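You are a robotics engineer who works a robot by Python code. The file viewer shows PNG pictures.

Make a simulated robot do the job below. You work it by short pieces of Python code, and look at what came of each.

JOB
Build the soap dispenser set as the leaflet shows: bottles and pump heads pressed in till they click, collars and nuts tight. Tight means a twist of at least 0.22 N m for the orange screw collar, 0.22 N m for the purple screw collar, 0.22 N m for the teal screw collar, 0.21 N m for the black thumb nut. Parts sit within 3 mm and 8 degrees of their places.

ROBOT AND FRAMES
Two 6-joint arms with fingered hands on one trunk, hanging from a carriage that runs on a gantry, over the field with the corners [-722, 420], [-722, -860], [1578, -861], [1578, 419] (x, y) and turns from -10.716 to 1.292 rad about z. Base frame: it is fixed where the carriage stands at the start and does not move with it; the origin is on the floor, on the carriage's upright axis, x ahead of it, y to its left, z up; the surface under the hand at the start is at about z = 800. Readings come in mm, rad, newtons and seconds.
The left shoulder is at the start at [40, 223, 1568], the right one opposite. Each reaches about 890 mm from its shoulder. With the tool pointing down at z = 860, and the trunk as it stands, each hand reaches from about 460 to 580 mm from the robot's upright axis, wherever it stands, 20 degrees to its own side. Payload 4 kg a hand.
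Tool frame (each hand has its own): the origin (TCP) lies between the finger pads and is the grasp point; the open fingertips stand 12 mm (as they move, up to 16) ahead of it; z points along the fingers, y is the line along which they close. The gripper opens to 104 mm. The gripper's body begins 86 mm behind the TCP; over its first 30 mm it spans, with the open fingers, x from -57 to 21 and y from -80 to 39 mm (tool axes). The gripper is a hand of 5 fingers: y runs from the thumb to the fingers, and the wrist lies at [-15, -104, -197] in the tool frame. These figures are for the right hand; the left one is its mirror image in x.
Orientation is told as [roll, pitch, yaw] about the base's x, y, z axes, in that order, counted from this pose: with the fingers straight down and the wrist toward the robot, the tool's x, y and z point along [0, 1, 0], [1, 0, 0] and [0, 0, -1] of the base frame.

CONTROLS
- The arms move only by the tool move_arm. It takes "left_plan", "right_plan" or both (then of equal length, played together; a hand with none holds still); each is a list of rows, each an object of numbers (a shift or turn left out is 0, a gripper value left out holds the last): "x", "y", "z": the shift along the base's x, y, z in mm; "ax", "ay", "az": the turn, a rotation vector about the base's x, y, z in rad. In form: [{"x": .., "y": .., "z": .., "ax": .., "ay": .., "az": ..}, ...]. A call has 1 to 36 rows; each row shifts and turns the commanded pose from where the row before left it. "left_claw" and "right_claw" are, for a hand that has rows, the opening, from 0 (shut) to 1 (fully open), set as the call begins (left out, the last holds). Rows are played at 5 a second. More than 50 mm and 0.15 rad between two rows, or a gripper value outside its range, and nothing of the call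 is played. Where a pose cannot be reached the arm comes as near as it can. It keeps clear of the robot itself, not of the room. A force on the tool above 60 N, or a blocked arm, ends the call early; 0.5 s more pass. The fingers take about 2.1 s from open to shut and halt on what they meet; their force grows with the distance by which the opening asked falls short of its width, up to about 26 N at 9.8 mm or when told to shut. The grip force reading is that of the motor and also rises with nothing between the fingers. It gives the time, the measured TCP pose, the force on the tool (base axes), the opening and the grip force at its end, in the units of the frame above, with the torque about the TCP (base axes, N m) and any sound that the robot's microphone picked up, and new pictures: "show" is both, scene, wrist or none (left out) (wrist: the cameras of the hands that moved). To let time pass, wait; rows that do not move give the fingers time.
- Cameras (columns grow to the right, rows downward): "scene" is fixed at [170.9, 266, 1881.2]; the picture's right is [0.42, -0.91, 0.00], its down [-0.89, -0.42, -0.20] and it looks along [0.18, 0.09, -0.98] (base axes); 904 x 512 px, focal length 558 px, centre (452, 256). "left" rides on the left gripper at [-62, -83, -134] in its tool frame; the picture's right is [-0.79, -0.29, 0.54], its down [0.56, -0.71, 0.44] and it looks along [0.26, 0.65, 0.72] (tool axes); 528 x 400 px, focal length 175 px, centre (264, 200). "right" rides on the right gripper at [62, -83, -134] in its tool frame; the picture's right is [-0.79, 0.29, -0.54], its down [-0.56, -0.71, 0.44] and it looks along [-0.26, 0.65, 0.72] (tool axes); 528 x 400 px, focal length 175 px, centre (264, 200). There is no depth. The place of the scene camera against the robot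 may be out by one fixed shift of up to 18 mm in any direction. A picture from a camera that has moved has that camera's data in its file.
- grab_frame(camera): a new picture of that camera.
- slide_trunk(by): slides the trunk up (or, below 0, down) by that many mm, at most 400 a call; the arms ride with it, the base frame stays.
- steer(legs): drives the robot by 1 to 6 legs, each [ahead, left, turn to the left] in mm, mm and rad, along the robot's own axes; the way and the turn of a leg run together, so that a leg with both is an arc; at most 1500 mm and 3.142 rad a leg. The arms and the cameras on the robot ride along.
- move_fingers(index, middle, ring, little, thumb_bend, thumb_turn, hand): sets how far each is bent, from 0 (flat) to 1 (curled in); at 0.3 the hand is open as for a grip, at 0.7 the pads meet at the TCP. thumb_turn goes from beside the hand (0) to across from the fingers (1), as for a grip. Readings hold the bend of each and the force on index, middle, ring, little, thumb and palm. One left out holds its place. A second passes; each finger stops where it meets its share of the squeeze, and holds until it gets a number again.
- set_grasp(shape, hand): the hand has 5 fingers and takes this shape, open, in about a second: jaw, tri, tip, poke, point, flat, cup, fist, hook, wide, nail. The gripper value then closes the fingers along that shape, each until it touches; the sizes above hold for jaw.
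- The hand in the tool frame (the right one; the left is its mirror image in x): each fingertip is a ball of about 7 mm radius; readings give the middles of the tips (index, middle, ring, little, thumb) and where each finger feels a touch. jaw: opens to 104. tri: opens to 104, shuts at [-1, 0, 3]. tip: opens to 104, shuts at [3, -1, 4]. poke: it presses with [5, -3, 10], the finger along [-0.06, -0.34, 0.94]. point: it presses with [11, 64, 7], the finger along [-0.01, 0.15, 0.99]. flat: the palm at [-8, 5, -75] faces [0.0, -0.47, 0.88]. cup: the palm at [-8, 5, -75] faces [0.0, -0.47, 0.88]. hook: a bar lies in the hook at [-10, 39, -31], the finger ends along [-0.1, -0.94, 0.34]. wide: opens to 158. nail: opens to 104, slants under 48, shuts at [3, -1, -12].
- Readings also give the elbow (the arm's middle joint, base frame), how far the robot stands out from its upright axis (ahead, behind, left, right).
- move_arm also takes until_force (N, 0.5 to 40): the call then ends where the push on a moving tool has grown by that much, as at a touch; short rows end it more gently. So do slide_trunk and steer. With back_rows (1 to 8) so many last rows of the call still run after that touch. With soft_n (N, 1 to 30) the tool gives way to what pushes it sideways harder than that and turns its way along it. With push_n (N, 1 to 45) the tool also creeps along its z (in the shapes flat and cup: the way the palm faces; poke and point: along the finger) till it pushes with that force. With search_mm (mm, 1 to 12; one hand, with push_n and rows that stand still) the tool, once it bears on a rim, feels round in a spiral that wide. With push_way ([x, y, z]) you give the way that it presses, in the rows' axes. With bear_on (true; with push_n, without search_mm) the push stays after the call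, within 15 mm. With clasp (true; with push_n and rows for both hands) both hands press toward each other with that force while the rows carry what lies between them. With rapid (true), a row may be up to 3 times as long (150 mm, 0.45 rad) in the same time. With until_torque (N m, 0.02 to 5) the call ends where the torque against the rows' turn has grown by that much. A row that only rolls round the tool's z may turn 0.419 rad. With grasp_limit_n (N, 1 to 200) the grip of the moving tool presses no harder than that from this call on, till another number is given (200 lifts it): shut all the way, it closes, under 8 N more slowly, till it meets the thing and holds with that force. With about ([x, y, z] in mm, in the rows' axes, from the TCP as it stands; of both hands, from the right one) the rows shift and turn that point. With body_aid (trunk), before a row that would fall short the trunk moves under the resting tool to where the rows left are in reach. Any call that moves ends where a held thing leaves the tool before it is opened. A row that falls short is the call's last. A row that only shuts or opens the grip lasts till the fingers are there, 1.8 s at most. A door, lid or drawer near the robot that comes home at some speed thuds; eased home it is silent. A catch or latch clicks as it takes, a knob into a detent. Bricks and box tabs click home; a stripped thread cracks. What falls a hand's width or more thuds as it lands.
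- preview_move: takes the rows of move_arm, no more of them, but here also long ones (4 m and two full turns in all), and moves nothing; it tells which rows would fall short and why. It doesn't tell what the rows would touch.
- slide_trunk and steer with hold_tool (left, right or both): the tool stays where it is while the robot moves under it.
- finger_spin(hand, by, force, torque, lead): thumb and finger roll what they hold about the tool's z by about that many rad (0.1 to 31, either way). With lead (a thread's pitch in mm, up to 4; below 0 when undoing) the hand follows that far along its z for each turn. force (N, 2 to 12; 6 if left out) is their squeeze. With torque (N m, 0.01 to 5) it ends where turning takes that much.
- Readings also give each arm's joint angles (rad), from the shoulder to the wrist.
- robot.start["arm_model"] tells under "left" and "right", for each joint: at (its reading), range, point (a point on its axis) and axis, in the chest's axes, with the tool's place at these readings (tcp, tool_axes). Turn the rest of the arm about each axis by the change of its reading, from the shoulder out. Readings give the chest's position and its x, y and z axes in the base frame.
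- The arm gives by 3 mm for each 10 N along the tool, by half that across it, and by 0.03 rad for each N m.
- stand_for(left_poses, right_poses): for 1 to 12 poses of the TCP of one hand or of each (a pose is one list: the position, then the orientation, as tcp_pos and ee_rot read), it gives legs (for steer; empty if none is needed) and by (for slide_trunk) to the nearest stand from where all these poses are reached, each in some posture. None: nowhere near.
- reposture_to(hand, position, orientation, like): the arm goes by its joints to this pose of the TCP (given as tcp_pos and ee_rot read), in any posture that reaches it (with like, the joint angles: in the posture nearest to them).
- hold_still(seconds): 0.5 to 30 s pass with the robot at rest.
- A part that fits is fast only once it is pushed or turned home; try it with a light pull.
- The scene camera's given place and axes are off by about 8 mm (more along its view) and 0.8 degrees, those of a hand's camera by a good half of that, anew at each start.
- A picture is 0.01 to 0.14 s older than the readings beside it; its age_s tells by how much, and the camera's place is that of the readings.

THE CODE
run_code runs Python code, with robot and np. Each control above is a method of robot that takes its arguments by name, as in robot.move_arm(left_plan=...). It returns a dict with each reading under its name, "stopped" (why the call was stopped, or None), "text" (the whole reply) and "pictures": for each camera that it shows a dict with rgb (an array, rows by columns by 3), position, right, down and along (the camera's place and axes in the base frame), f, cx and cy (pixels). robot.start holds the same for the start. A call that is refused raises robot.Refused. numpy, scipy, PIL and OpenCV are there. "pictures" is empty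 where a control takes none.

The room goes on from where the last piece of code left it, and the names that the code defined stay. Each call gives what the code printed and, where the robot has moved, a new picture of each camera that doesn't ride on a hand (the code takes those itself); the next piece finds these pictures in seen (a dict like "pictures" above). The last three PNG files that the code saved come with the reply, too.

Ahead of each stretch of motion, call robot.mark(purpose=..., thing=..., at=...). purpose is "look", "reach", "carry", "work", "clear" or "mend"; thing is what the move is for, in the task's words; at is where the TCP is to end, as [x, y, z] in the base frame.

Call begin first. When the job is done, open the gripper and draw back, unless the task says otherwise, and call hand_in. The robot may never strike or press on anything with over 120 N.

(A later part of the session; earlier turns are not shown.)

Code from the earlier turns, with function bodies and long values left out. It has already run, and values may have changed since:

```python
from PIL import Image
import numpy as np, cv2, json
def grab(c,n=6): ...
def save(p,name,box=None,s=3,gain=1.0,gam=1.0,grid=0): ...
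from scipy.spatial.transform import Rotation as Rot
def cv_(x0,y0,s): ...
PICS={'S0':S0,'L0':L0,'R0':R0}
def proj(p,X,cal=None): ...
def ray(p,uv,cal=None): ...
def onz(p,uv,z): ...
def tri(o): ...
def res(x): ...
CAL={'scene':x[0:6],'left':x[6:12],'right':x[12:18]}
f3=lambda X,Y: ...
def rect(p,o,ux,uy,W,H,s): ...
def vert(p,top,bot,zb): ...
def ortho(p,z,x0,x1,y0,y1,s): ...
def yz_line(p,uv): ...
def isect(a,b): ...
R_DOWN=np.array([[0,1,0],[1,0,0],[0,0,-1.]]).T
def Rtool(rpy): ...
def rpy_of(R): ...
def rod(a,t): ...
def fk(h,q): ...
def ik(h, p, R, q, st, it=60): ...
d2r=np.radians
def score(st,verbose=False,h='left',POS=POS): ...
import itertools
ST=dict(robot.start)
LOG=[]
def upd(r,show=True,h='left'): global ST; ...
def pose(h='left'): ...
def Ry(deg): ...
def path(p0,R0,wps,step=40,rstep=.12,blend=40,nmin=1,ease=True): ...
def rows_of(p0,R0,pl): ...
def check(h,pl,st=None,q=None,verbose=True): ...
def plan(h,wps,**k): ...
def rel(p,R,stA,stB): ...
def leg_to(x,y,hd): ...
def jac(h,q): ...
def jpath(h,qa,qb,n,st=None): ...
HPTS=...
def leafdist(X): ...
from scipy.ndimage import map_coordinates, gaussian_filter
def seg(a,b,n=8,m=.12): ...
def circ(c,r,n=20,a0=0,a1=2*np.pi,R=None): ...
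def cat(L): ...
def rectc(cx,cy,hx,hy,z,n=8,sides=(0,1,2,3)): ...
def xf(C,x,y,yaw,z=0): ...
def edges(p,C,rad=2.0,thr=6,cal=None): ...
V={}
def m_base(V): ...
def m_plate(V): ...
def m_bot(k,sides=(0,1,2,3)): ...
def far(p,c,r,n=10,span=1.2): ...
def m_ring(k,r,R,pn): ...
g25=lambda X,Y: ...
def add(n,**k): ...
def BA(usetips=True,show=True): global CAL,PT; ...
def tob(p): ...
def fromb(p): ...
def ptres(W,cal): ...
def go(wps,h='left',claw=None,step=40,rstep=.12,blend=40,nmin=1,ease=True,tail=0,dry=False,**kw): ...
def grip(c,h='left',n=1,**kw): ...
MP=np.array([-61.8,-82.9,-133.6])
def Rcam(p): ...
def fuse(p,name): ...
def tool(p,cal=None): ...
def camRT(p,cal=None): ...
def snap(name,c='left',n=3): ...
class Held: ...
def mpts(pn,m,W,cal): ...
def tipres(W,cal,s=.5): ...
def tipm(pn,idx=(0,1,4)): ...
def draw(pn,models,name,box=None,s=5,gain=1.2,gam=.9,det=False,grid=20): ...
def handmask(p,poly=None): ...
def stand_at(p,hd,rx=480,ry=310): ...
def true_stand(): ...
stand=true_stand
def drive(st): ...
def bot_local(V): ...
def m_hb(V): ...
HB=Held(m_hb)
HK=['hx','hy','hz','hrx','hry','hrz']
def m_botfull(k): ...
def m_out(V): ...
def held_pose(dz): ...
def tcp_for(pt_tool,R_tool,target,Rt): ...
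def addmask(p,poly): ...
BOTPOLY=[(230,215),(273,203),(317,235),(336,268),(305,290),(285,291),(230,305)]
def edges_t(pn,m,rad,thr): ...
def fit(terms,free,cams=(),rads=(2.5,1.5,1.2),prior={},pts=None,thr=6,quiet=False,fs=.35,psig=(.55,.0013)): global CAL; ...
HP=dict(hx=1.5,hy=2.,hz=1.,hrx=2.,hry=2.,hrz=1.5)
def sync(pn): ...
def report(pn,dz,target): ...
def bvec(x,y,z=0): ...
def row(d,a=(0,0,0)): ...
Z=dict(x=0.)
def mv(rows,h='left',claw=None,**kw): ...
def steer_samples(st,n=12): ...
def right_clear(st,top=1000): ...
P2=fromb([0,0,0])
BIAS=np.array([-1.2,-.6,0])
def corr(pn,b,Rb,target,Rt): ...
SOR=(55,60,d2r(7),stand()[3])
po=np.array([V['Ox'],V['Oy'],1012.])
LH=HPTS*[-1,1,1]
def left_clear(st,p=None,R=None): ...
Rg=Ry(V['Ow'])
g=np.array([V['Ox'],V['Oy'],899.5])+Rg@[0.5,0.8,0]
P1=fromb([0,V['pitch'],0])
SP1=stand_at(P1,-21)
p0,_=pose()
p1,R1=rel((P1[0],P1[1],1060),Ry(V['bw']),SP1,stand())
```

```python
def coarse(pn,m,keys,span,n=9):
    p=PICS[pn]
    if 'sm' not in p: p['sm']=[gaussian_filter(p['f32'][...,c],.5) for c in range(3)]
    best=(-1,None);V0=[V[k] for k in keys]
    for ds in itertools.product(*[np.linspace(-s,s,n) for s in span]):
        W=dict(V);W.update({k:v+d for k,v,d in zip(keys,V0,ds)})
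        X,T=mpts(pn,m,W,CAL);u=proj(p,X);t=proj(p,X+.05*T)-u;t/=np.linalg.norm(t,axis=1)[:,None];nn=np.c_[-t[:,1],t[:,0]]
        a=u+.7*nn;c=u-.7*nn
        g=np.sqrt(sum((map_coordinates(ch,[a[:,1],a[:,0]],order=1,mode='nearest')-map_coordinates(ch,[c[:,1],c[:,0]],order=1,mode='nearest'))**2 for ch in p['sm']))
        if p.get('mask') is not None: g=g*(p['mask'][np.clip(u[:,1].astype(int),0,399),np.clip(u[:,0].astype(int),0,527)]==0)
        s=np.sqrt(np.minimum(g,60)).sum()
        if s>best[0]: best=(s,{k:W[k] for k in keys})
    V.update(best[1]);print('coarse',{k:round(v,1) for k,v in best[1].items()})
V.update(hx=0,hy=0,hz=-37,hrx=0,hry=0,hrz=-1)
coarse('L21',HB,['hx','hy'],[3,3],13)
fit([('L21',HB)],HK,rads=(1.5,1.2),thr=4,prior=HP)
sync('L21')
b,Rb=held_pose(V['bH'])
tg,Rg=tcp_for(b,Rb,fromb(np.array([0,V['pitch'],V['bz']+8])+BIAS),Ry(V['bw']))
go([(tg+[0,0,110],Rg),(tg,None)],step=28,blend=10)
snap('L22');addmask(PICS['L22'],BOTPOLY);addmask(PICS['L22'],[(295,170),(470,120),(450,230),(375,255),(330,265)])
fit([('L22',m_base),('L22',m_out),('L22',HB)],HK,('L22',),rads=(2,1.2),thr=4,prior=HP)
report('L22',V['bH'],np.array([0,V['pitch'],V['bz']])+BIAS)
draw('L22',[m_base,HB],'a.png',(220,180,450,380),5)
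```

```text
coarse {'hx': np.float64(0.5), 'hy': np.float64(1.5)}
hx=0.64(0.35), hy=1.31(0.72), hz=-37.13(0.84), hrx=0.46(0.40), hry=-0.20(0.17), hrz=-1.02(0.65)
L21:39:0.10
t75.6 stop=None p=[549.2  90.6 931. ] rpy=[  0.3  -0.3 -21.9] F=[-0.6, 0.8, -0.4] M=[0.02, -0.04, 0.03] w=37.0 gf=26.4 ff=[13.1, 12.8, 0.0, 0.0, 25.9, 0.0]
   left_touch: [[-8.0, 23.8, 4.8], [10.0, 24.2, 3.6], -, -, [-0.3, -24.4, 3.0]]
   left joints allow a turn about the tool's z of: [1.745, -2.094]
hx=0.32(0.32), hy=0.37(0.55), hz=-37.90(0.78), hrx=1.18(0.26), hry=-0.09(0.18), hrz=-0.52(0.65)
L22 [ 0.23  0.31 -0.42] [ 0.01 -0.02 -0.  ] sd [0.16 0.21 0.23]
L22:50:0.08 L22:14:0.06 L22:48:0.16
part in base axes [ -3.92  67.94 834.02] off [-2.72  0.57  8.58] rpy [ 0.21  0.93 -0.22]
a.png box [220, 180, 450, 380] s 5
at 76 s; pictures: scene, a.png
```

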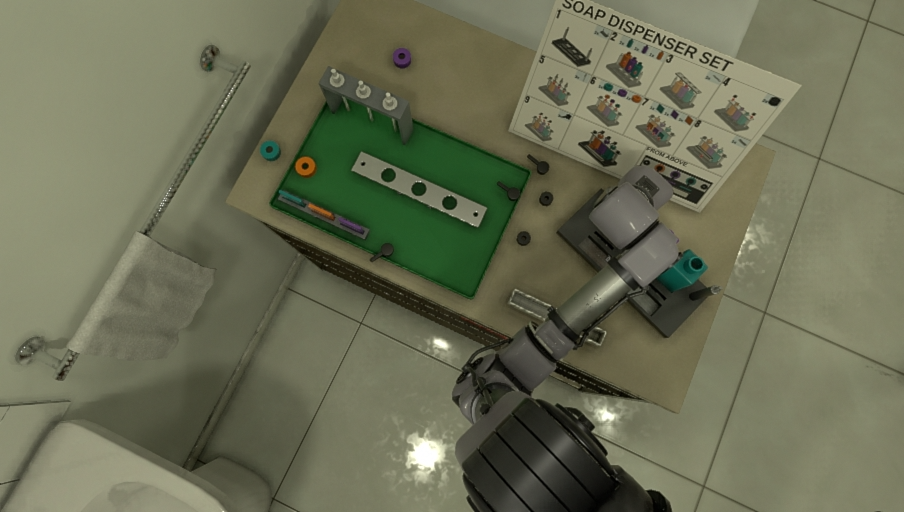

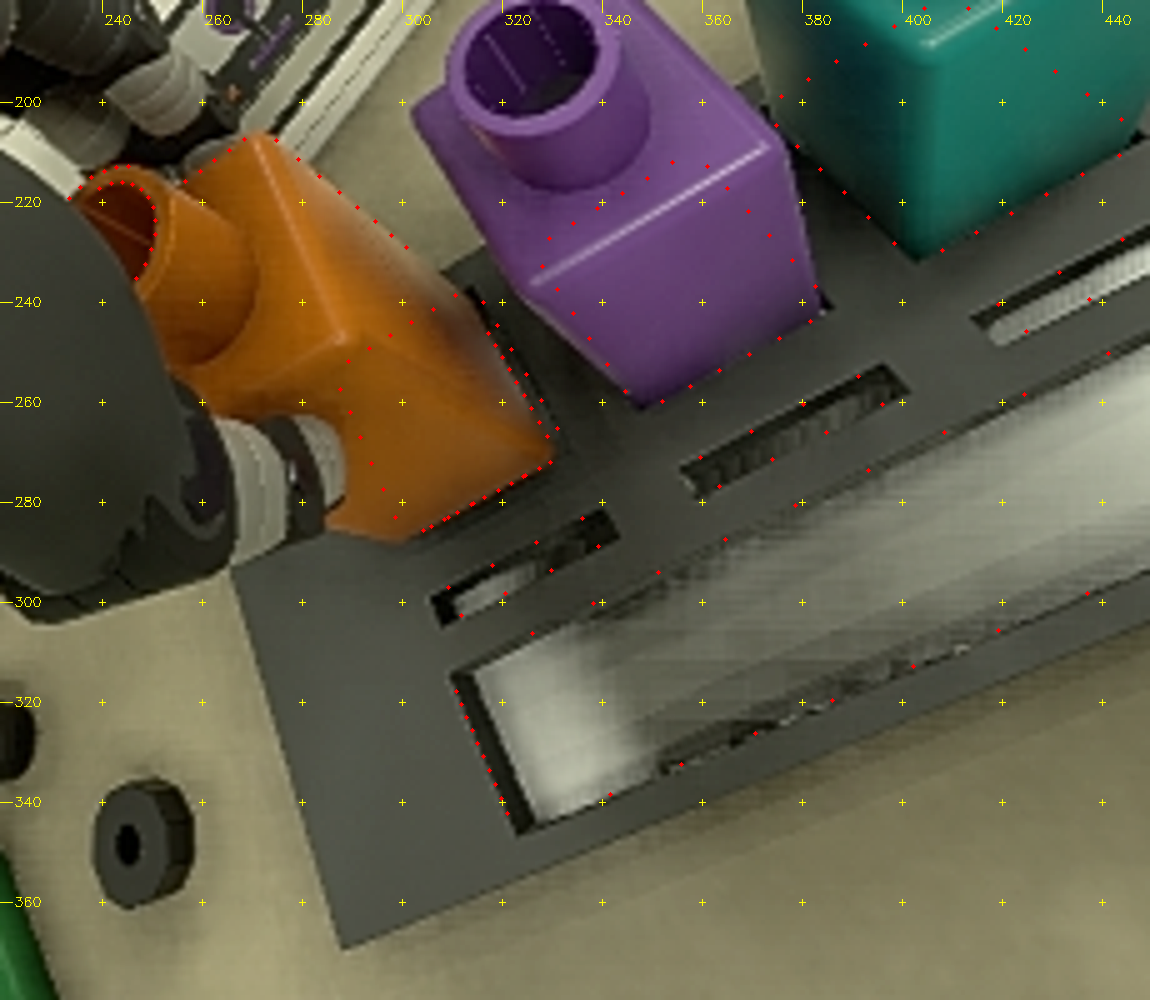

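```python
b,Rb=held_pose(V['bH'])
d,a=corr('L22',b,Rb,fromb(np.array([0,V['pitch'],0])+BIAS),Ry(V['bw']));print(d,np.degrees(a))
robot.mark(purpose='work',thing='orange bottle',at=[P1[0],P1[1],906])
mv([row(d,a)]+[Z]*8,push_n=6)
zb=pose()[0][2]-b[2];print('bottom z',zb)
if zb<819:
    r=mv([Z]*7,push_n=20)
    print('bottom z',pose()[0][2]-b[2])
    if 'heard: snap' in r['text']:
        up=(ST['left_force'][2])*.5+2.8
        mv([row((0,0,up/4))]*4+[Z]*3)
```

```text
[ 1.01 -0.61  0.01] [-0.53 -0.79  0.22]
t77.8 stop=None p=[549.1  90.9 909.9] rpy=[  0.1  -1.2 -21.8] F=[0.2, -0.6, -0.8] M=[-0.02, 0.01, -0.02] w=36.3 gf=25.9 ff=[13.0, 13.3, 0.0, 0.1, 26.1, 0.1]
   left_mean force: [0.19, 0.14, -0.18]
   left_touch: [[-7.9, 24.1, 3.9], [9.4, 22.6, 4.1], -, -, [-1.6, -24.1, 3.0]]
   right_mean force: [-0.08, -0.07, -0.02]
   left joints allow a turn about the tool's z of: [1.92, -2.269]
bottom z 813.8212054614228
t79.4 stop=None p=[552.1  90.  903.5] rpy=[  0.1  -1.5 -22. ] F=[-7.0, 0.1, 18.9] M=[0.06, 0.24, 0.03] w=37.1 gf=26.1 ff=[12.3, 12.0, 0.0, 0.0, 30.0, 0.0]
   left_mean force: [-4.63, 0.13, 13.77]
   left_touch: [[-7.8, 23.7, 4.2], [10.8, 22.7, 2.1], -, -, [0.0, -25.3, 2.7]]
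   right_mean force: [0.08, 0.23, 0.04]
   left joints allow a turn about the tool's z of: [1.92, -2.269]
   heard: snap
bottom z 807.4212054614228
t80.9 stop=None p=[551.6  89.5 904.9] rpy=[  0.1  -1.3 -21.8] F=[3.6, 1.0, -5.0] M=[0.03, -0.04, 0.07] w=36.4 gf=26.1 ff=[13.8, 13.0, 0.1, 0.1, 24.1, 0.0]
   left_mean force: [3.06, 0.64, -4.32]
   left_touch: [[-7.3, 23.0, 3.5], [9.5, 23.1, 3.9], -, -, [1.3, -25.7, 3.1]]
   right_mean force: [0.27, 0.04, -0.2]
   left joints allow a turn about the tool's z of: [1.92, -2.269]
at 81 s; pictures: scene
```

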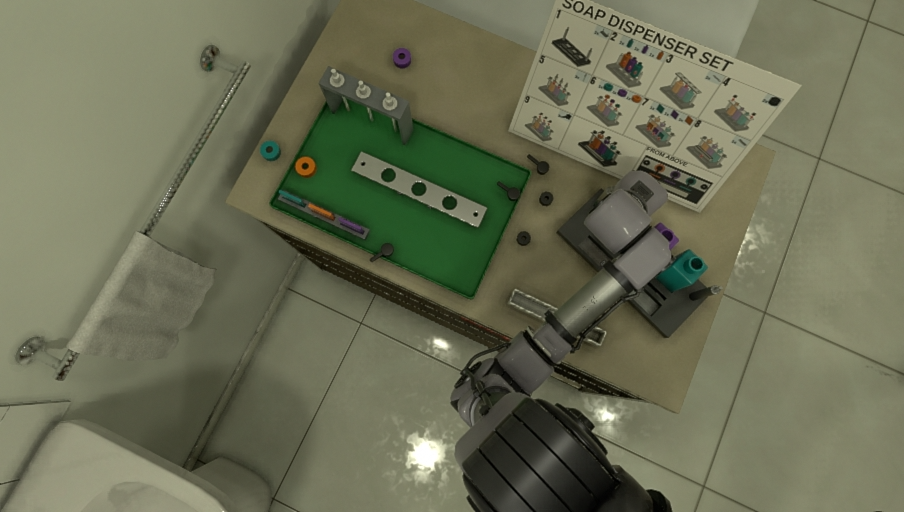

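```python
V.update(sy=124.5,sz=937.,sr=3.9,shz=920.5,shr=8.,sdx=0.)
def m_post(sg,top=True,sh=True):
    def f(V):
        L=[]
        if top: L.append(circ((V['sdx'],sg*V['sy'],V['sz']),V['sr'],12))
        if sh: L.append(circ((V['sdx'],sg*V['sy'],V['shz']),V['shr'],16))
        return xf(cat(L),V['bx'],V['by'],V['bw'])
    return f
def tile(items,name,size=40,s=10,gain=1.2,gam=.9):
    ims=[]
    for pn,ms,c in items:
        u=proj(PICS[pn],c);box=[u[0]-size/2,u[1]-size/2,0,0];box=[int(box[0]),int(box[1]),int(box[0])+size,int(box[1])+size]
        import io,contextlib
        with contextlib.redirect_stdout(io.StringIO()): draw(pn,ms,'/tmp/t.png',box,s,gain,gam,grid=10)
        im=np.array(Image.open('/tmp/t.png'));cv2.putText(im,pn,(5,im.shape[0]-8),0,.6,(255,255,255),2);ims.append(im)
    while len(ims)%3 and len(ims)>3: ims.append(ims[0]*0)
    Image.fromarray(np.vstack([np.hstack(ims[i:i+3]) for i in range(0,len(ims),3)])).save(name)
N2=fromb([0,-124.5,928]);N1=fromb([0,124.5,928])
tile([(k,[m_post(-1)],N2) for k in('L7','L8','L10','L15','L16')]+[('L7',[m_post(1)],N1)],'a.png',50,9)
draw('L18',[m_plate],'b.png',(150,220,450,400),5)
```

```text
b.png box [150, 220, 450, 400] s 5
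at 81 s; pictures: t.png, a.png, b.png
```

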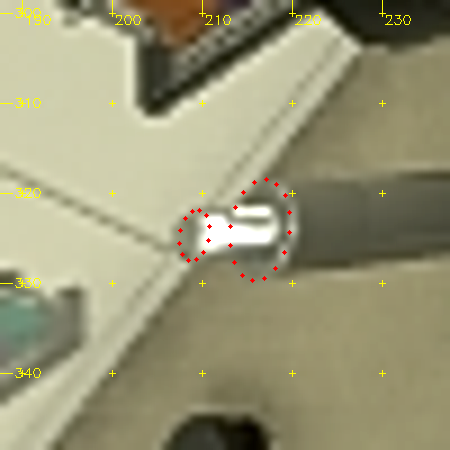

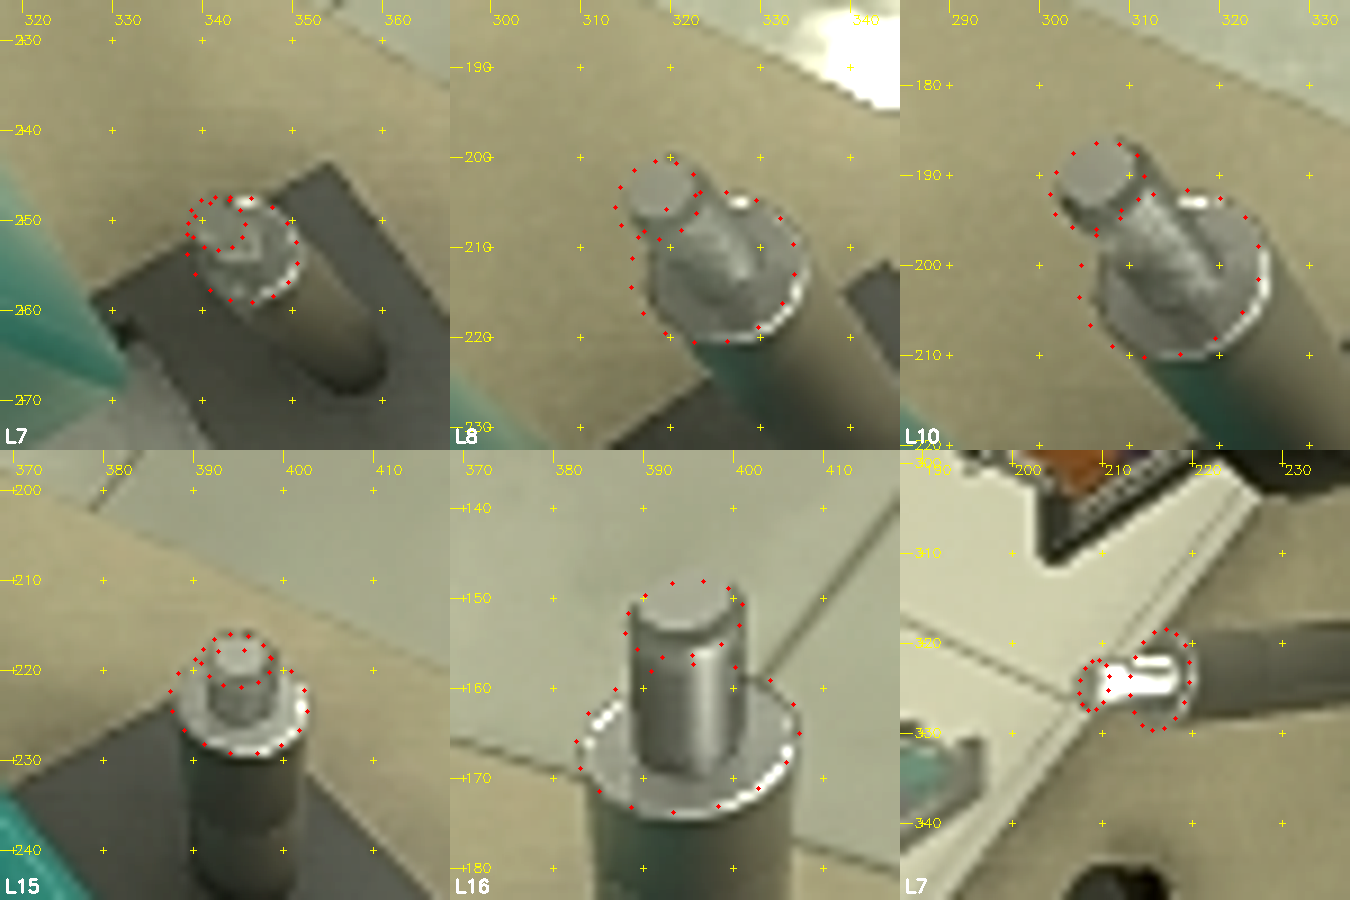

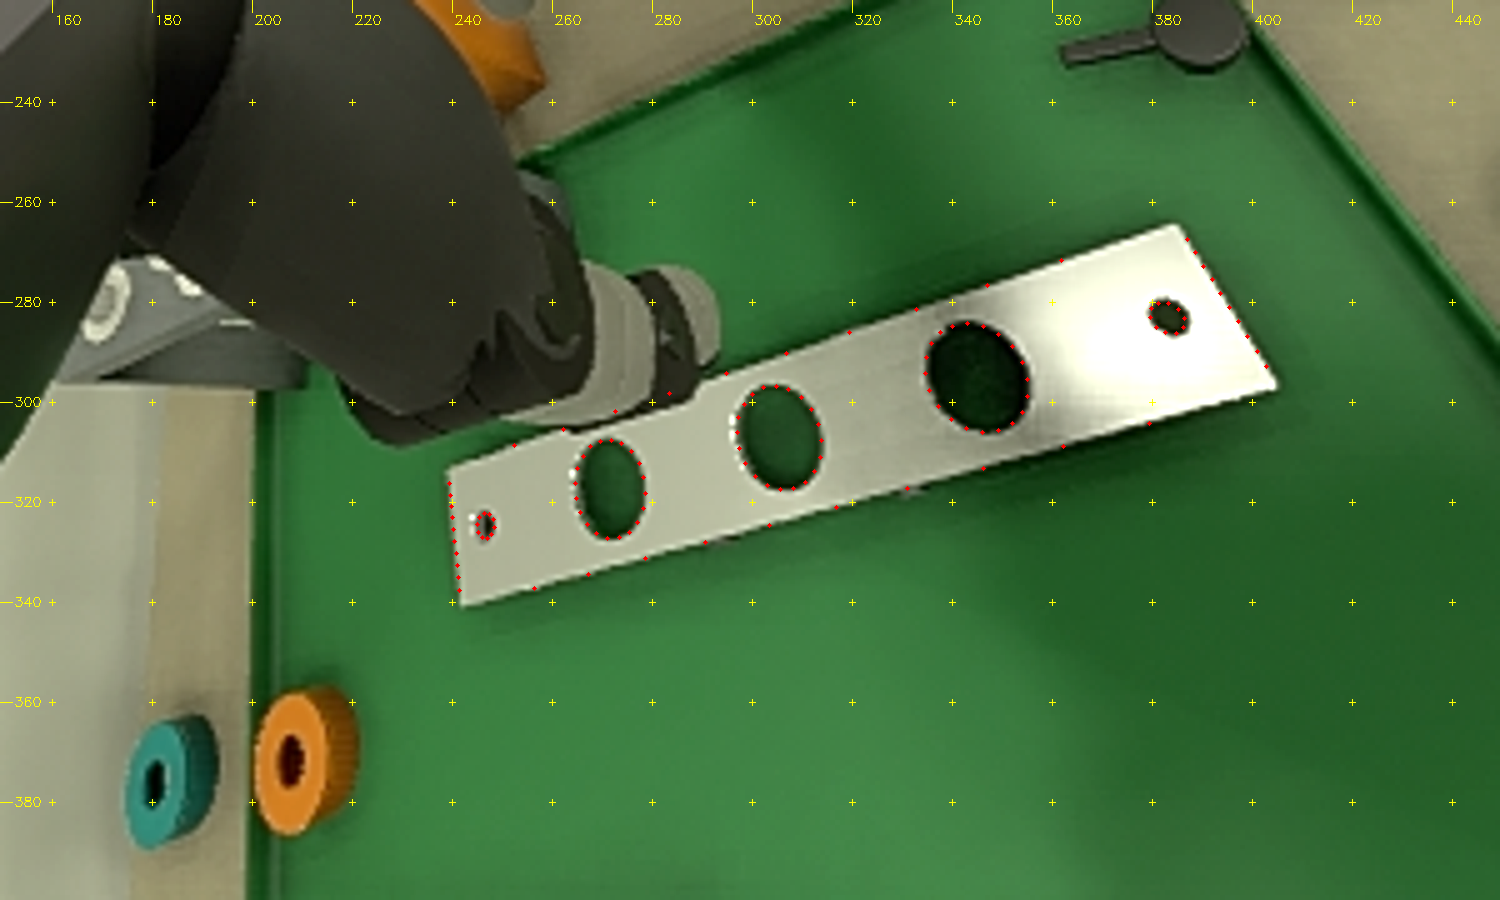

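```python
V.update(sy=125,sz=938.5,sr=3.6)
fit([(k,m_post(-1,False,True)) for k in('L7','L8','L10','L15','L16')],['sy','sdx','shz','shr'],rads=(1.8,1.2),thr=5)
fit([(k,m_post(-1,True,False)) for k in('L8','L10','L15','L16')],['sz','sr'],rads=(1.5,1.2),thr=4)
p0,_=pose()
robot.mark(purpose='clear',thing='orange bottle',at=(p0+[0,0,85]).tolist())
mv([row((0,0,-2))]+[Z]*3,claw=0.62)
SPL=(-24,131,0,stand()[3]);right_clear(SPL,945)
p1,R1=rel((V['px'],V['py'],990),Ry(0),SPL,stand());print(p1)
go([(p0+[0,0,70],None),(p1,R1)],step=40,blend=15,claw=0.58)
snap('L23')
assert left_clear(SPL)>40
robot.mark(purpose='reach',thing='plate',at=[V['px'],V['py'],821])
drive(SPL)
snap('L24');snap('S8','scene')
go([((V['px'],V['py'],930),Ry(0)),((V['px'],V['py'],860),None)],step=40,blend=30)
snap('L25')
fit([('L25',m_plate),('L24',m_plate)],[],('L24','L25'),rads=(2.5,1.5,1.2),thr=5)
draw('L25',[m_plate],'a.png',(130,150,500,400),4)
```

```text
sy=125.24(0.12), sdx=0.06(0.22), shz=918.52(0.40), shr=7.98(0.08)
L7:14:0.13 L8:13:0.21 L10:15:0.29 L15:12:0.30 L16:14:0.18
sz=938.26(0.28), sr=2.75(0.12)
L8:8:0.17 L10:10:0.15 L15:12:0.24 L16:8:0.48
t82.2 stop=None p=[550.2  91.4 905.6] rpy=[  0.1  -1.3 -21.9] F=[-0.1, -0.2, -0.5] M=[-0.01, -0.03, -0.01] w=64.9 gf=0.1 ff=[0.0, 0.0, 0.0, 0.0, 0.1, 0.0]
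   left_mean force: [0.62, -0.67, 0.04]
   right_mean force: [-0.18, -0.07, 0.22]
   left joints allow a turn about the tool's z of: [1.92, -2.269]
right hand: to assembly 141, to leaflet 365, end [ 409. -278.  996.] lowest 960.0
[568.17 130.38 990.  ]
t83.7 stop=None p=[571.5 129.9 991.7] rpy=[  0.1  -0.2 -21. ] F=[0.7, 0.8, 0.2] M=[0.0, 0.04, -0.01] w=61.0 gf=0.0 ff=[0.0, 0.1, 0.0, 0.0, 0.1, 0.0]
   left joints allow a turn about the tool's z of: [1.745, -1.92]
left: leaflet 108 way [[572.0, 130.0], [561.0, 197.0], [546.0, 262.0], [526.0, 327.0], [503.0, 390.0], [475.0, 451.0]] [459. 481. 992.]
t85.5 stop=None p=[460.  484.3 992.7] rpy=[ 0.1 -0.3  0.3] F=[-0.9, -0.7, 0.0] M=[0.01, 0.01, -0.01] w=61.0 gf=0.1 ff=[0.0, 0.1, 0.0, 0.1, 0.0, 0.1]
   stand [ -23.4  132.2    0.  1390.9] wanted [ -24.   131.     0.  1389.8]
t87.0 stop=None p=[455.1 481.4 859.8] rpy=[-0.1  0.   0.1] F=[-0.3, 0.5, 0.2] M=[0.04, 0.01, 0.04] w=61.0 gf=0.0 ff=[0.0, 0.1, 0.1, 0.0, 0.0, 0.0]
   left joints allow a turn about the tool's z of: [2.793, -2.967]
L24 [-0.83 -0.02  0.04] [-0.    0.05 -0.01] sd [0.26 0.26 0.4 ]
L25 [-0.2  -0.46 -0.03] [ 0.01  0.   -0.01] sd [0.18 0.15 0.2 ]
L25:71:0.28 L24:82:0.28
a.png box [130, 150, 500, 400] s 4
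at 87 s; pictures: scene, a.png
```

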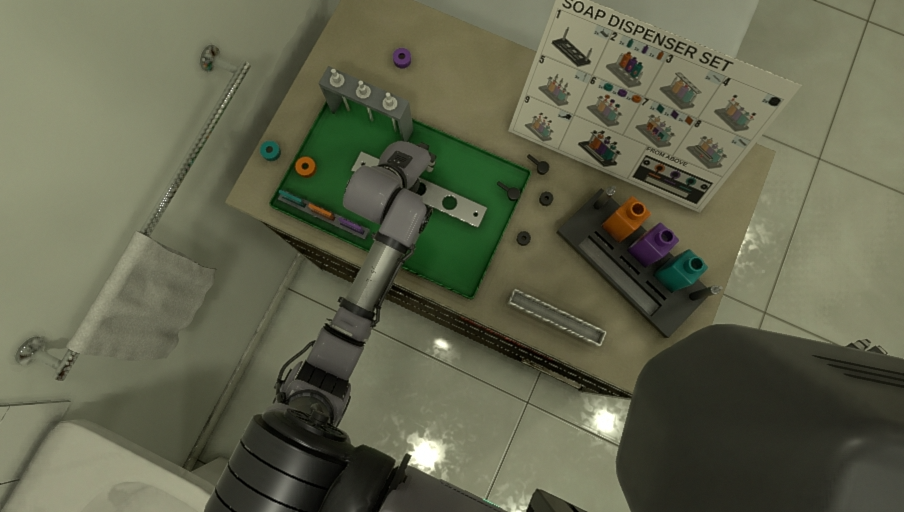

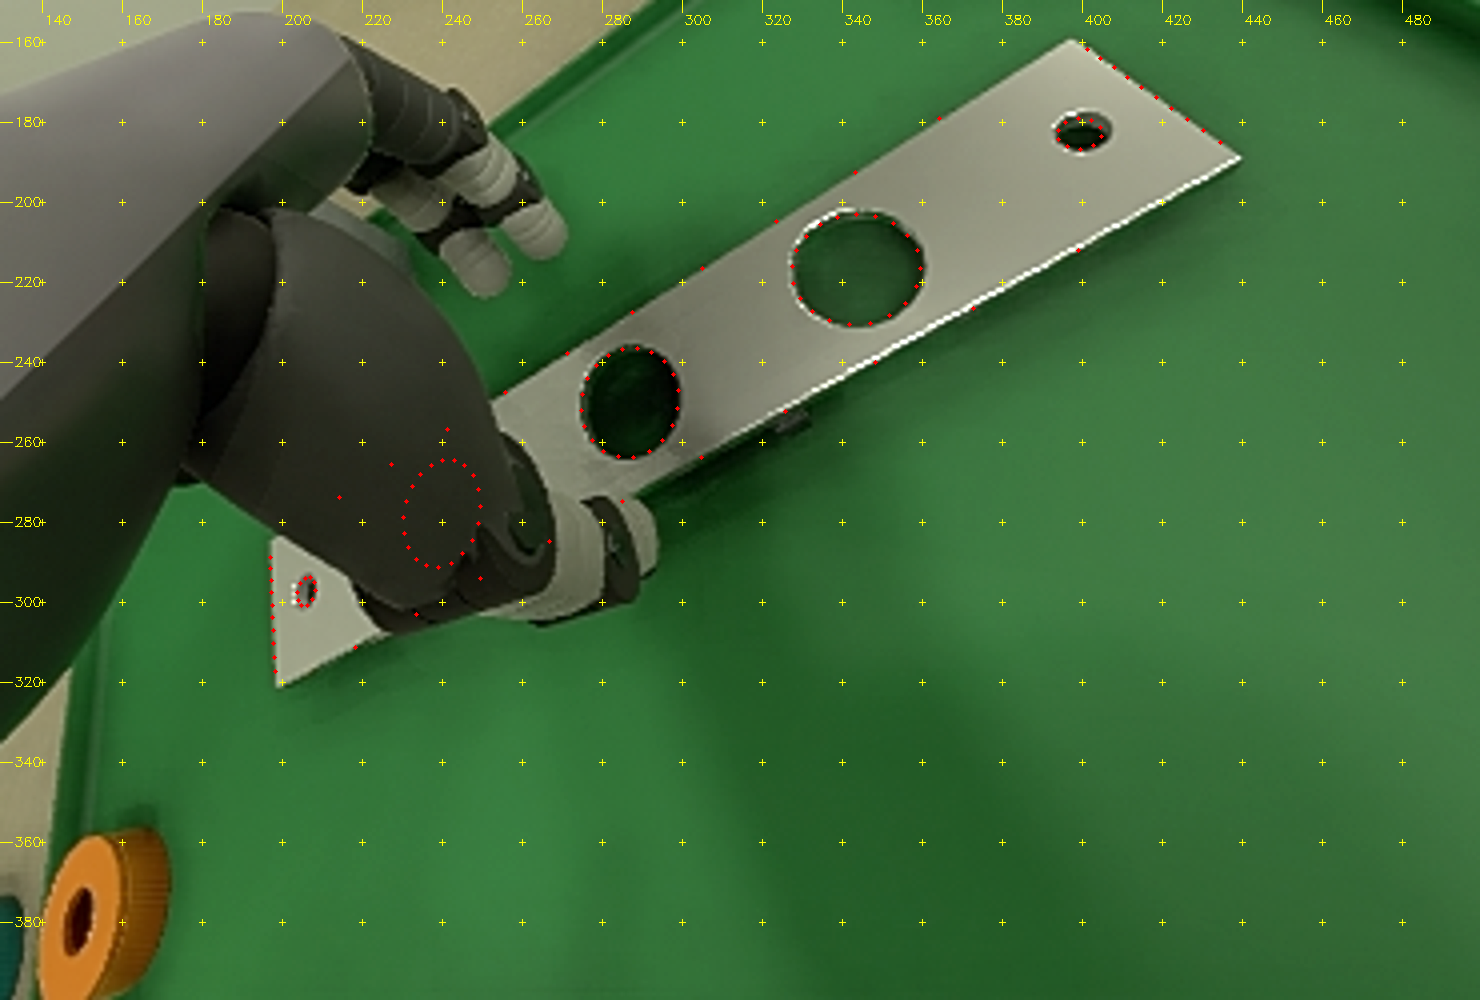

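```python
V.update(pt=3.,pr=15.,prs=4.8,ps=125.2)
def plate_local(V,cam,holes=(-2,-1,0,1,2)):
    "z up, origin on the top face; cam = camera position in these axes (fixed at build time)"
    L=[];t=V['pt']
    for i in holes:
        y=i*V['pitch'] if abs(i)<2 else np.sign(i)*V['ps'];r=V['pr'] if abs(i)<2 else V['prs'];y0=i*68 if abs(i)<2 else np.sign(i)*125
        a=np.arctan2(cam[1]-y0,cam[0]);n=9 if abs(i)<2 else 5
        L+=[circ((0,y,0),r,n,a-1.15,a+1.35),circ((0,y,-t),r,n,a+np.pi-1.0,a+np.pi+1.2)]
    H,Ln=V['pH'],V['pL']
    for sx in(-1,1): z=-t if sx*cam[0]>23 else 0;L.append(seg((sx*H,-Ln,z),(sx*H,Ln,z),16,.02))
    for sy in(-1,1): z=-t if sy*cam[1]>141 else 0;L.append(seg((-H,sy*Ln,z),(H,sy*Ln,z),7))
    return cat(L)
def m_plate2(pn):
    cam=camRT(PICS[pn])[1]-[V['px'],V['py'],V['pz']]
    return lambda V: xf(plate_local(V,cam),V['px'],V['py'],V['pw'],V['pz'])
fit([(k,m_plate2(k)) for k in('L25','L24','L18','L1','L0','S4')],['px','py','pz','pw','pt','pr','prs','ps','pH','pL'],('L25','L24','L18','L1','L0'),rads=(1.5,1.0),thr=5)
print(tool(PICS['L25'])[0],ST['left_fingertips'])
draw('L25',[m_plate2('L25')],'a.png',(250,150,450,290),7,det=True)
```

```text
px=455.98(0.18), py=480.51(0.19), pz=820.43(0.52), pw=-0.02(0.05), pt=1.41(0.50), pr=15.19(0.10), prs=4.78(0.14), ps=125.13(0.24), pH=21.94(0.10), pL=140.07(0.21)
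L25 [-0.04 -0.3   0.43] [-0.02  0.    0.01] sd [0.21 0.22 0.38]
L24 [-0.72 -0.02 -0.2 ] [-0.01  0.04  0.  ] sd [0.27 0.29 0.43]
L18 [-0.02  0.46 -0.52] [-0.   -0.01 -0.02] sd [0.28 0.29 0.41]
L1 [0.12 0.32 0.23] [ 0.06  0.   -0.02] sd [0.44 0.43 0.5 ]
L0 [ 0.13 -0.1   0.05] [-0.   -0.01 -0.01] sd [0.41 0.38 0.48]
L25:64:0.17 L24:86:0.11 L18:101:0.12 L1:110:0.08 L0:96:0.11 S4:120:0.15
[453.89 481.33 860.09] [[-8.3, 37.1, 3.8], [9.6, 38.1, 4.3], [26.1, -6.6, -56.5], [42.2, -9.7, -62.6], [-0.4, -38.2, 2.1]]
a.png box [250, 150, 450, 290] s 7
at 87 s; pictures: a.png
```

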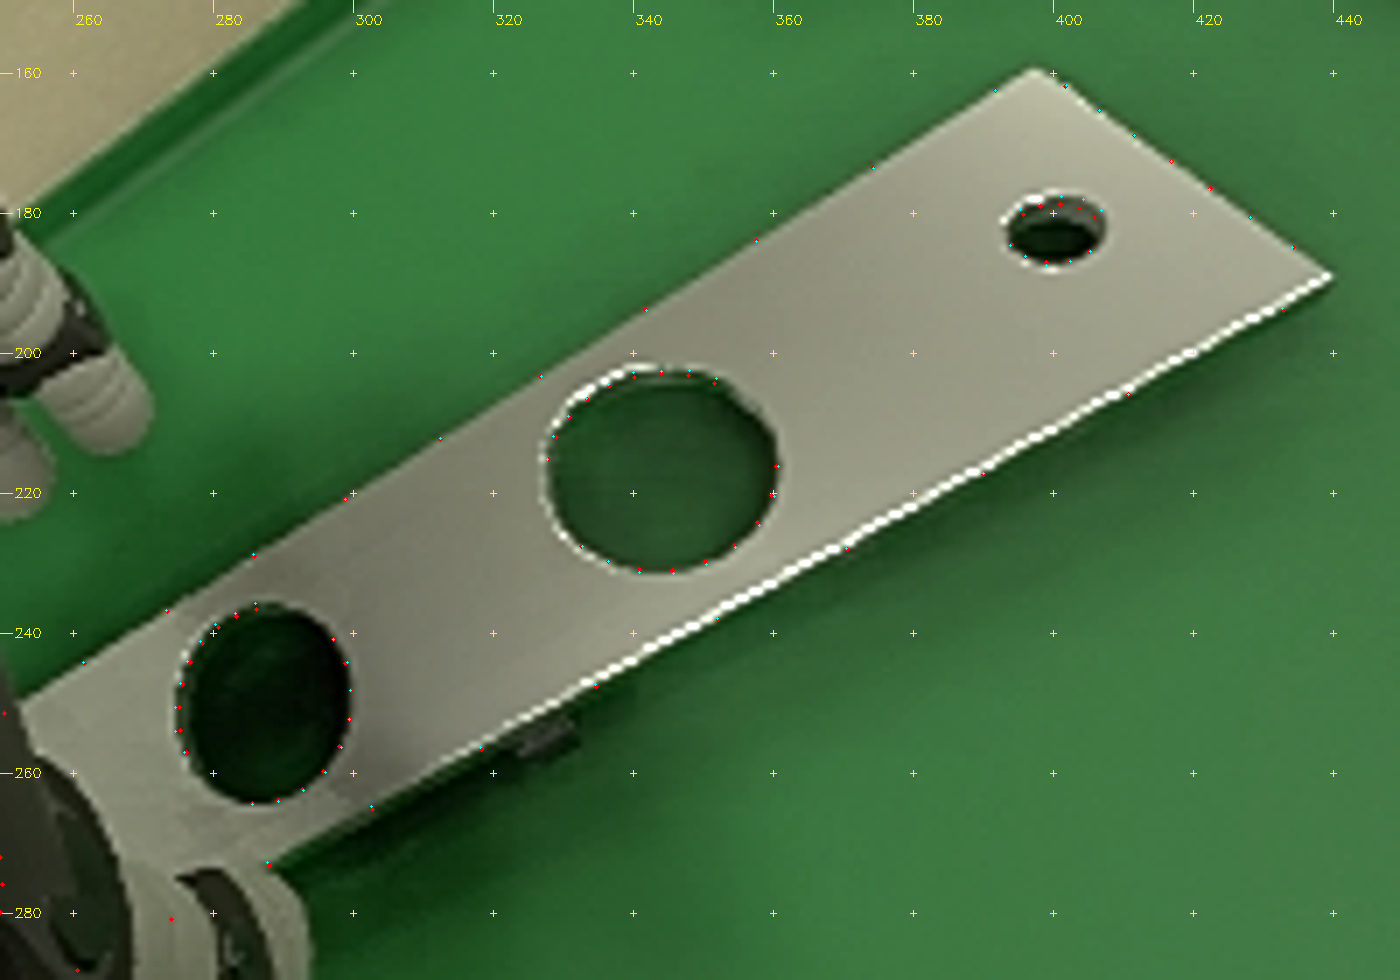

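```python
sync('L25')
g=np.array([V['px'],V['py']-.3,821.3])
go([(g+[0,0,22],Ry(0)),(g,None)],step=8,blend=4,ease=False,until_force=3)
snap('L26')
fit([('L26',m_plate2('L26'))],[],('L26',),rads=(2,1.2),thr=5);print(tool(PICS['L26'])[0])
```

```text
t89.1 stop=None p=[458.3 479.9 822.7] rpy=[-0.1  0.  -0.2] F=[-0.1, -0.1, -0.2] M=[0.01, -0.01, 0.02] w=61.0 gf=0.0 ff=[0.0, 0.0, 0.0, 0.0, 0.1, 0.0]
   left joints allow a turn about the tool's z of: [2.094, -2.793]
L26 [ 0.35 -0.25 -0.75] [-0.02  0.   -0.02] sd [0.13 0.12 0.15]
L26:84:0.25
[457.33 479.42 821.8 ]
at 89 s; pictures: scene
```

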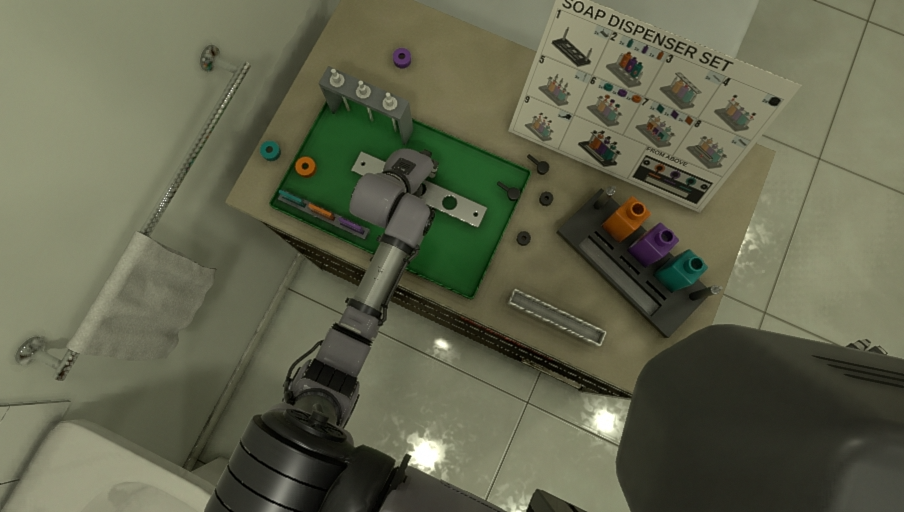

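```python
grip(0,n=5,grasp_limit_n=18)
robot.mark(purpose='carry',thing='plate',at=[P2[0],P2[1],925])
p0,_=pose()
go([(p0+[0,0,40],None)],step=15)
snap('L27')
def m_hp(pn):
    # held plate: tool axes -> plate axes (x=tool y, y=tool x, z=-tool z)
    A=R_DOWN;cam=A@(MP-np.array([V['hx'],V['hy'],V['hz']]))
    def f(V):
        X,T=plate_local(V,cam);R=Rot.from_rotvec(d2r([V['hrx'],V['hry'],V['hrz']])).as_matrix()@A.T
        return X@R.T+[V['hx'],V['hy'],V['hz']],T@R.T
    return Held(f)
V.update(hx=1.,hy=-1,hz=1.4,hrx=0,hry=0,hrz=0)
coarse('L27',m_hp('L27'),['hx','hy','hrz'],[2,2,2],5)
fit([('L27',m_hp('L27'))],HK,rads=(2.5,1.5,1.2),thr=5,prior=dict(hx=2,hy=2,hz=2,hrx=4,hry=3,hrz=3))
draw('L27',[m_hp('L27')],'a.png',(130,130,500,350),4)
```

```text
t91.2 stop=None p=[458.  479.8 822.9] rpy=[-0.1 -0.1 -0.2] F=[0.9, 1.7, -0.3] M=[0.01, -0.01, 0.01] w=34.6 gf=18.0 ff=[9.3, 8.9, 0.0, 0.1, 18.0, 0.1]
   left_mean force: [-0.04, 0.07, -0.11]
   left_touch: [[-7.6, 21.2, 4.3], [9.8, 20.3, 3.2], -, -, [-0.2, -23.2, 2.8]]
   right_mean force: [-0.06, -0.04, 0.03]
   left joints allow a turn about the tool's z of: [2.094, -2.793]
   tips [[-9.1, 25.1, 3.9], [10.2, 24.9, 3.7], [27.3, -6.2, -63.6], [41.8, -7.5, -67.8], [0.6, -28.1, 3.1]]
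t92.3 stop=None p=[456.  480.1 861.2] rpy=[ 0.   0.  -0.2] F=[-0.2, 0.1, -1.6] M=[0.0, -0.06, 0.02] w=34.4 gf=18.3 ff=[9.2, 8.7, 0.0, 0.0, 18.0, 0.0]
   left_touch: [[-8.6, 21.4, 3.9], [10.1, 21.2, 3.9], -, -, [-0.3, -23.4, 2.7]]
   left joints allow a turn about the tool's z of: [2.793, -2.967]
coarse {'hx': np.float64(1.0), 'hy': np.float64(-1.0), 'hrz': np.float64(0.0)}
hx=1.29(0.18), hy=-0.55(0.15), hz=1.78(0.17), hrx=-0.45(0.55), hry=0.14(0.11), hrz=0.05(0.09)
L27:76:0.24
a.png box [130, 130, 500, 350] s 4
at 92 s; pictures: scene, a.png
```

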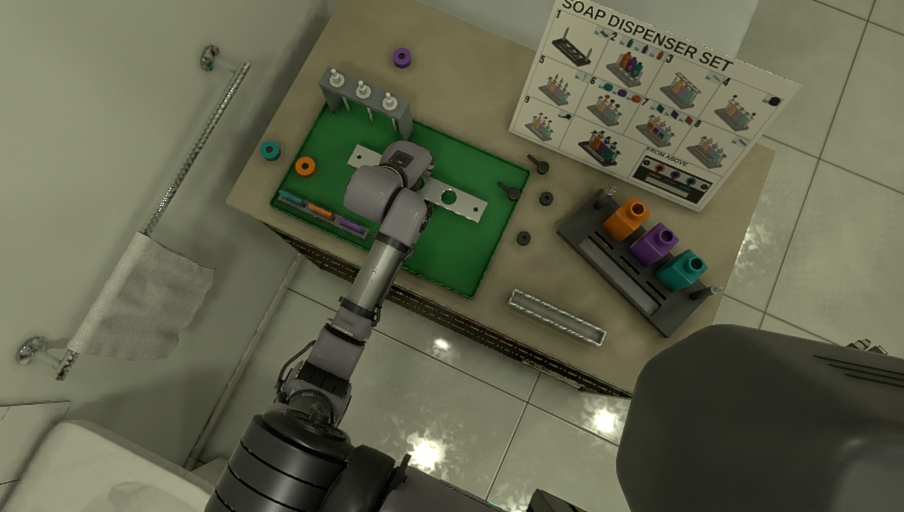

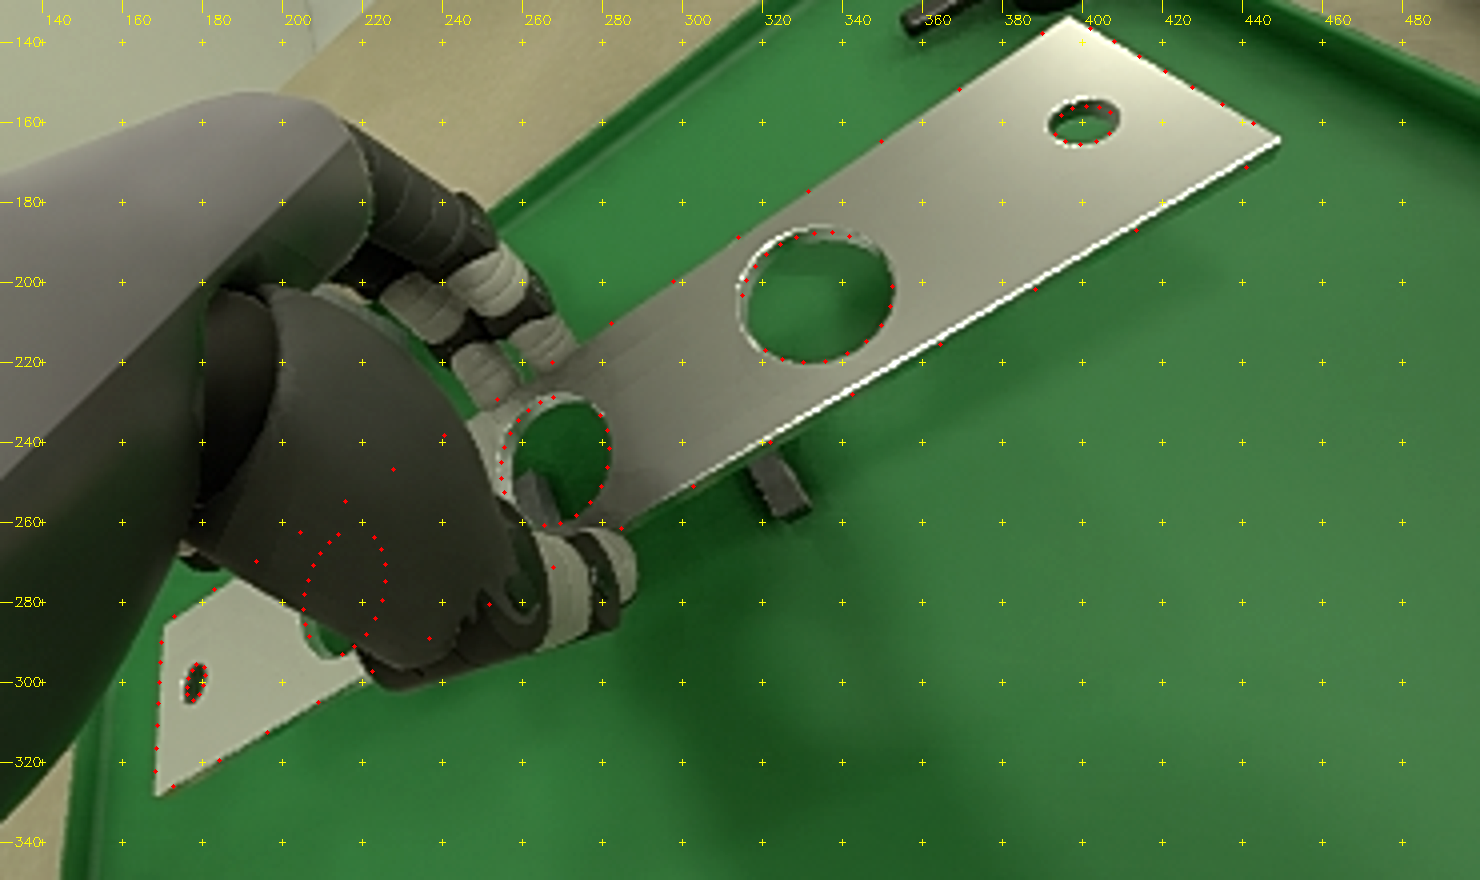

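```python
V['pt']=0.01
fit([('L27',m_hp('L27'))],HK+['pr','prs','pH','pL'],rads=(1.5,1.),thr=5,prior=dict(hx=1,hy=1,hz=.5,hrx=2,hry=1,hrz=1))
SP2=stand_at(P2,-21,480,330)
p1,R1=rel((P2[0],P2[1],985),Ry(V['bw']),SP2,stand());print(p1)
p0,_=pose()
go([((p0[0],p0[1],950),None),(p1,R1)],step=35,blend=30)
assert left_clear(SP2)>40
drive(SP2)
snap('L28')
V.update(mz=944.8)
def m_mouths(V): return xf(cat([circ((0,i*V['pitch'],V['mz']),V['nr'],16) for i in(-1,0,1)]),V['bx'],V['by'],V['bw'])
def m_front(V):
    z=V['bz'];L=[rectc(V['sx'],i*V['pitch'],V['sh'],V['sl'],z,4,(0,2)) for i in(-1,0,1)]+[rectc(V['tx'],0,V['th'],V['tl'],z,10),rectc(V['ox'],0,V['oh'],V['ol'],z,12,(1,2,3))]
    return xf(cat(L),V['bx'],V['by'],V['bw'])
def maskpoly(pn,X,held=True):
    p=PICS[pn]
    if held: tp,tR=tool(p);X=np.array(X)@tR.T+tp
    addmask(p,cv2.convexHull(proj(p,X).astype(np.float32))[:,0].round())
PLBOX=[(a,b_,c) for a in(-143,143) for b_ in(-26,25) for c in(1,7)]
maskpoly('L28',PLBOX)
fit([('L28',m_front),('L28',m_hp('L28'))],HK,('L28',),rads=(2,1.2),thr=5,prior=dict(hx=1,hy=1,hz=1,hrx=2,hry=1,hrz=1))
draw('L28',[m_hp('L28'),m_front,m_mouths,m_post(1),m_post(-1)],'a.png',(130,110,528,400),4)
```

```text
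hx=1.19(0.14), hy=-0.87(0.17), hz=1.68(0.23), hrx=0.11(0.72), hry=0.08(0.10), hrz=-0.07(0.07), pr=15.32(0.12), prs=4.94(0.14), pH=21.92(0.19), pL=139.85(0.24)
L27:85:0.12
[455.31 463.98 985.  ]
t93.7 stop=None p=[455.7 465.6 988. ] rpy=[ 0.  -0.1 -0.1] F=[0.3, -0.7, -1.5] M=[-0.04, -0.03, 0.03] w=34.4 gf=17.7 ff=[9.2, 8.8, 0.1, 0.1, 18.0, 0.0]
   left_touch: [[-7.6, 21.7, 3.9], [9.2, 19.9, 4.1], -, -, [-0.1, -23.0, 2.5]]
   left joints allow a turn about the tool's z of: [1.745, -1.92]
left: leaflet 143 way [[456.0, 466.0], [481.0, 389.0], [501.0, 311.0], [515.0, 231.0], [524.0, 151.0], [528.0, 70.0]] [528.  30. 988.]
t95.8 stop=None p=[527.5  23.2 986.4] rpy=[  0.1   0.  -21.5] F=[0.8, -0.1, -1.7] M=[0.02, 0.03, -0.01] w=34.3 gf=18.0 ff=[9.0, 8.6, 0.0, 0.0, 17.8, 0.1]
   left_touch: [[-7.5, 21.5, 4.2], [10.4, 20.6, 4.0], -, -, [0.4, -23.1, 3.1]]
   stand [ -41.8  -107.4    -0.38 1391.6 ] wanted [ -39.2  -107.8    -0.37 1390.9 ]
hx=1.04(0.15), hy=-0.70(0.13), hz=2.07(0.16), hrx=0.24(0.44), hry=0.10(0.10), hrz=-0.29(0.08)
L28 [ 0.34  0.6  -0.64] [ 0.01 -0.02 -0.02] sd [0.22 0.25 0.28]
L28:86:0.18 L28:83:0.16
a.png box [130, 110, 528, 400] s 4
at 96 s; pictures: scene, a.png
```

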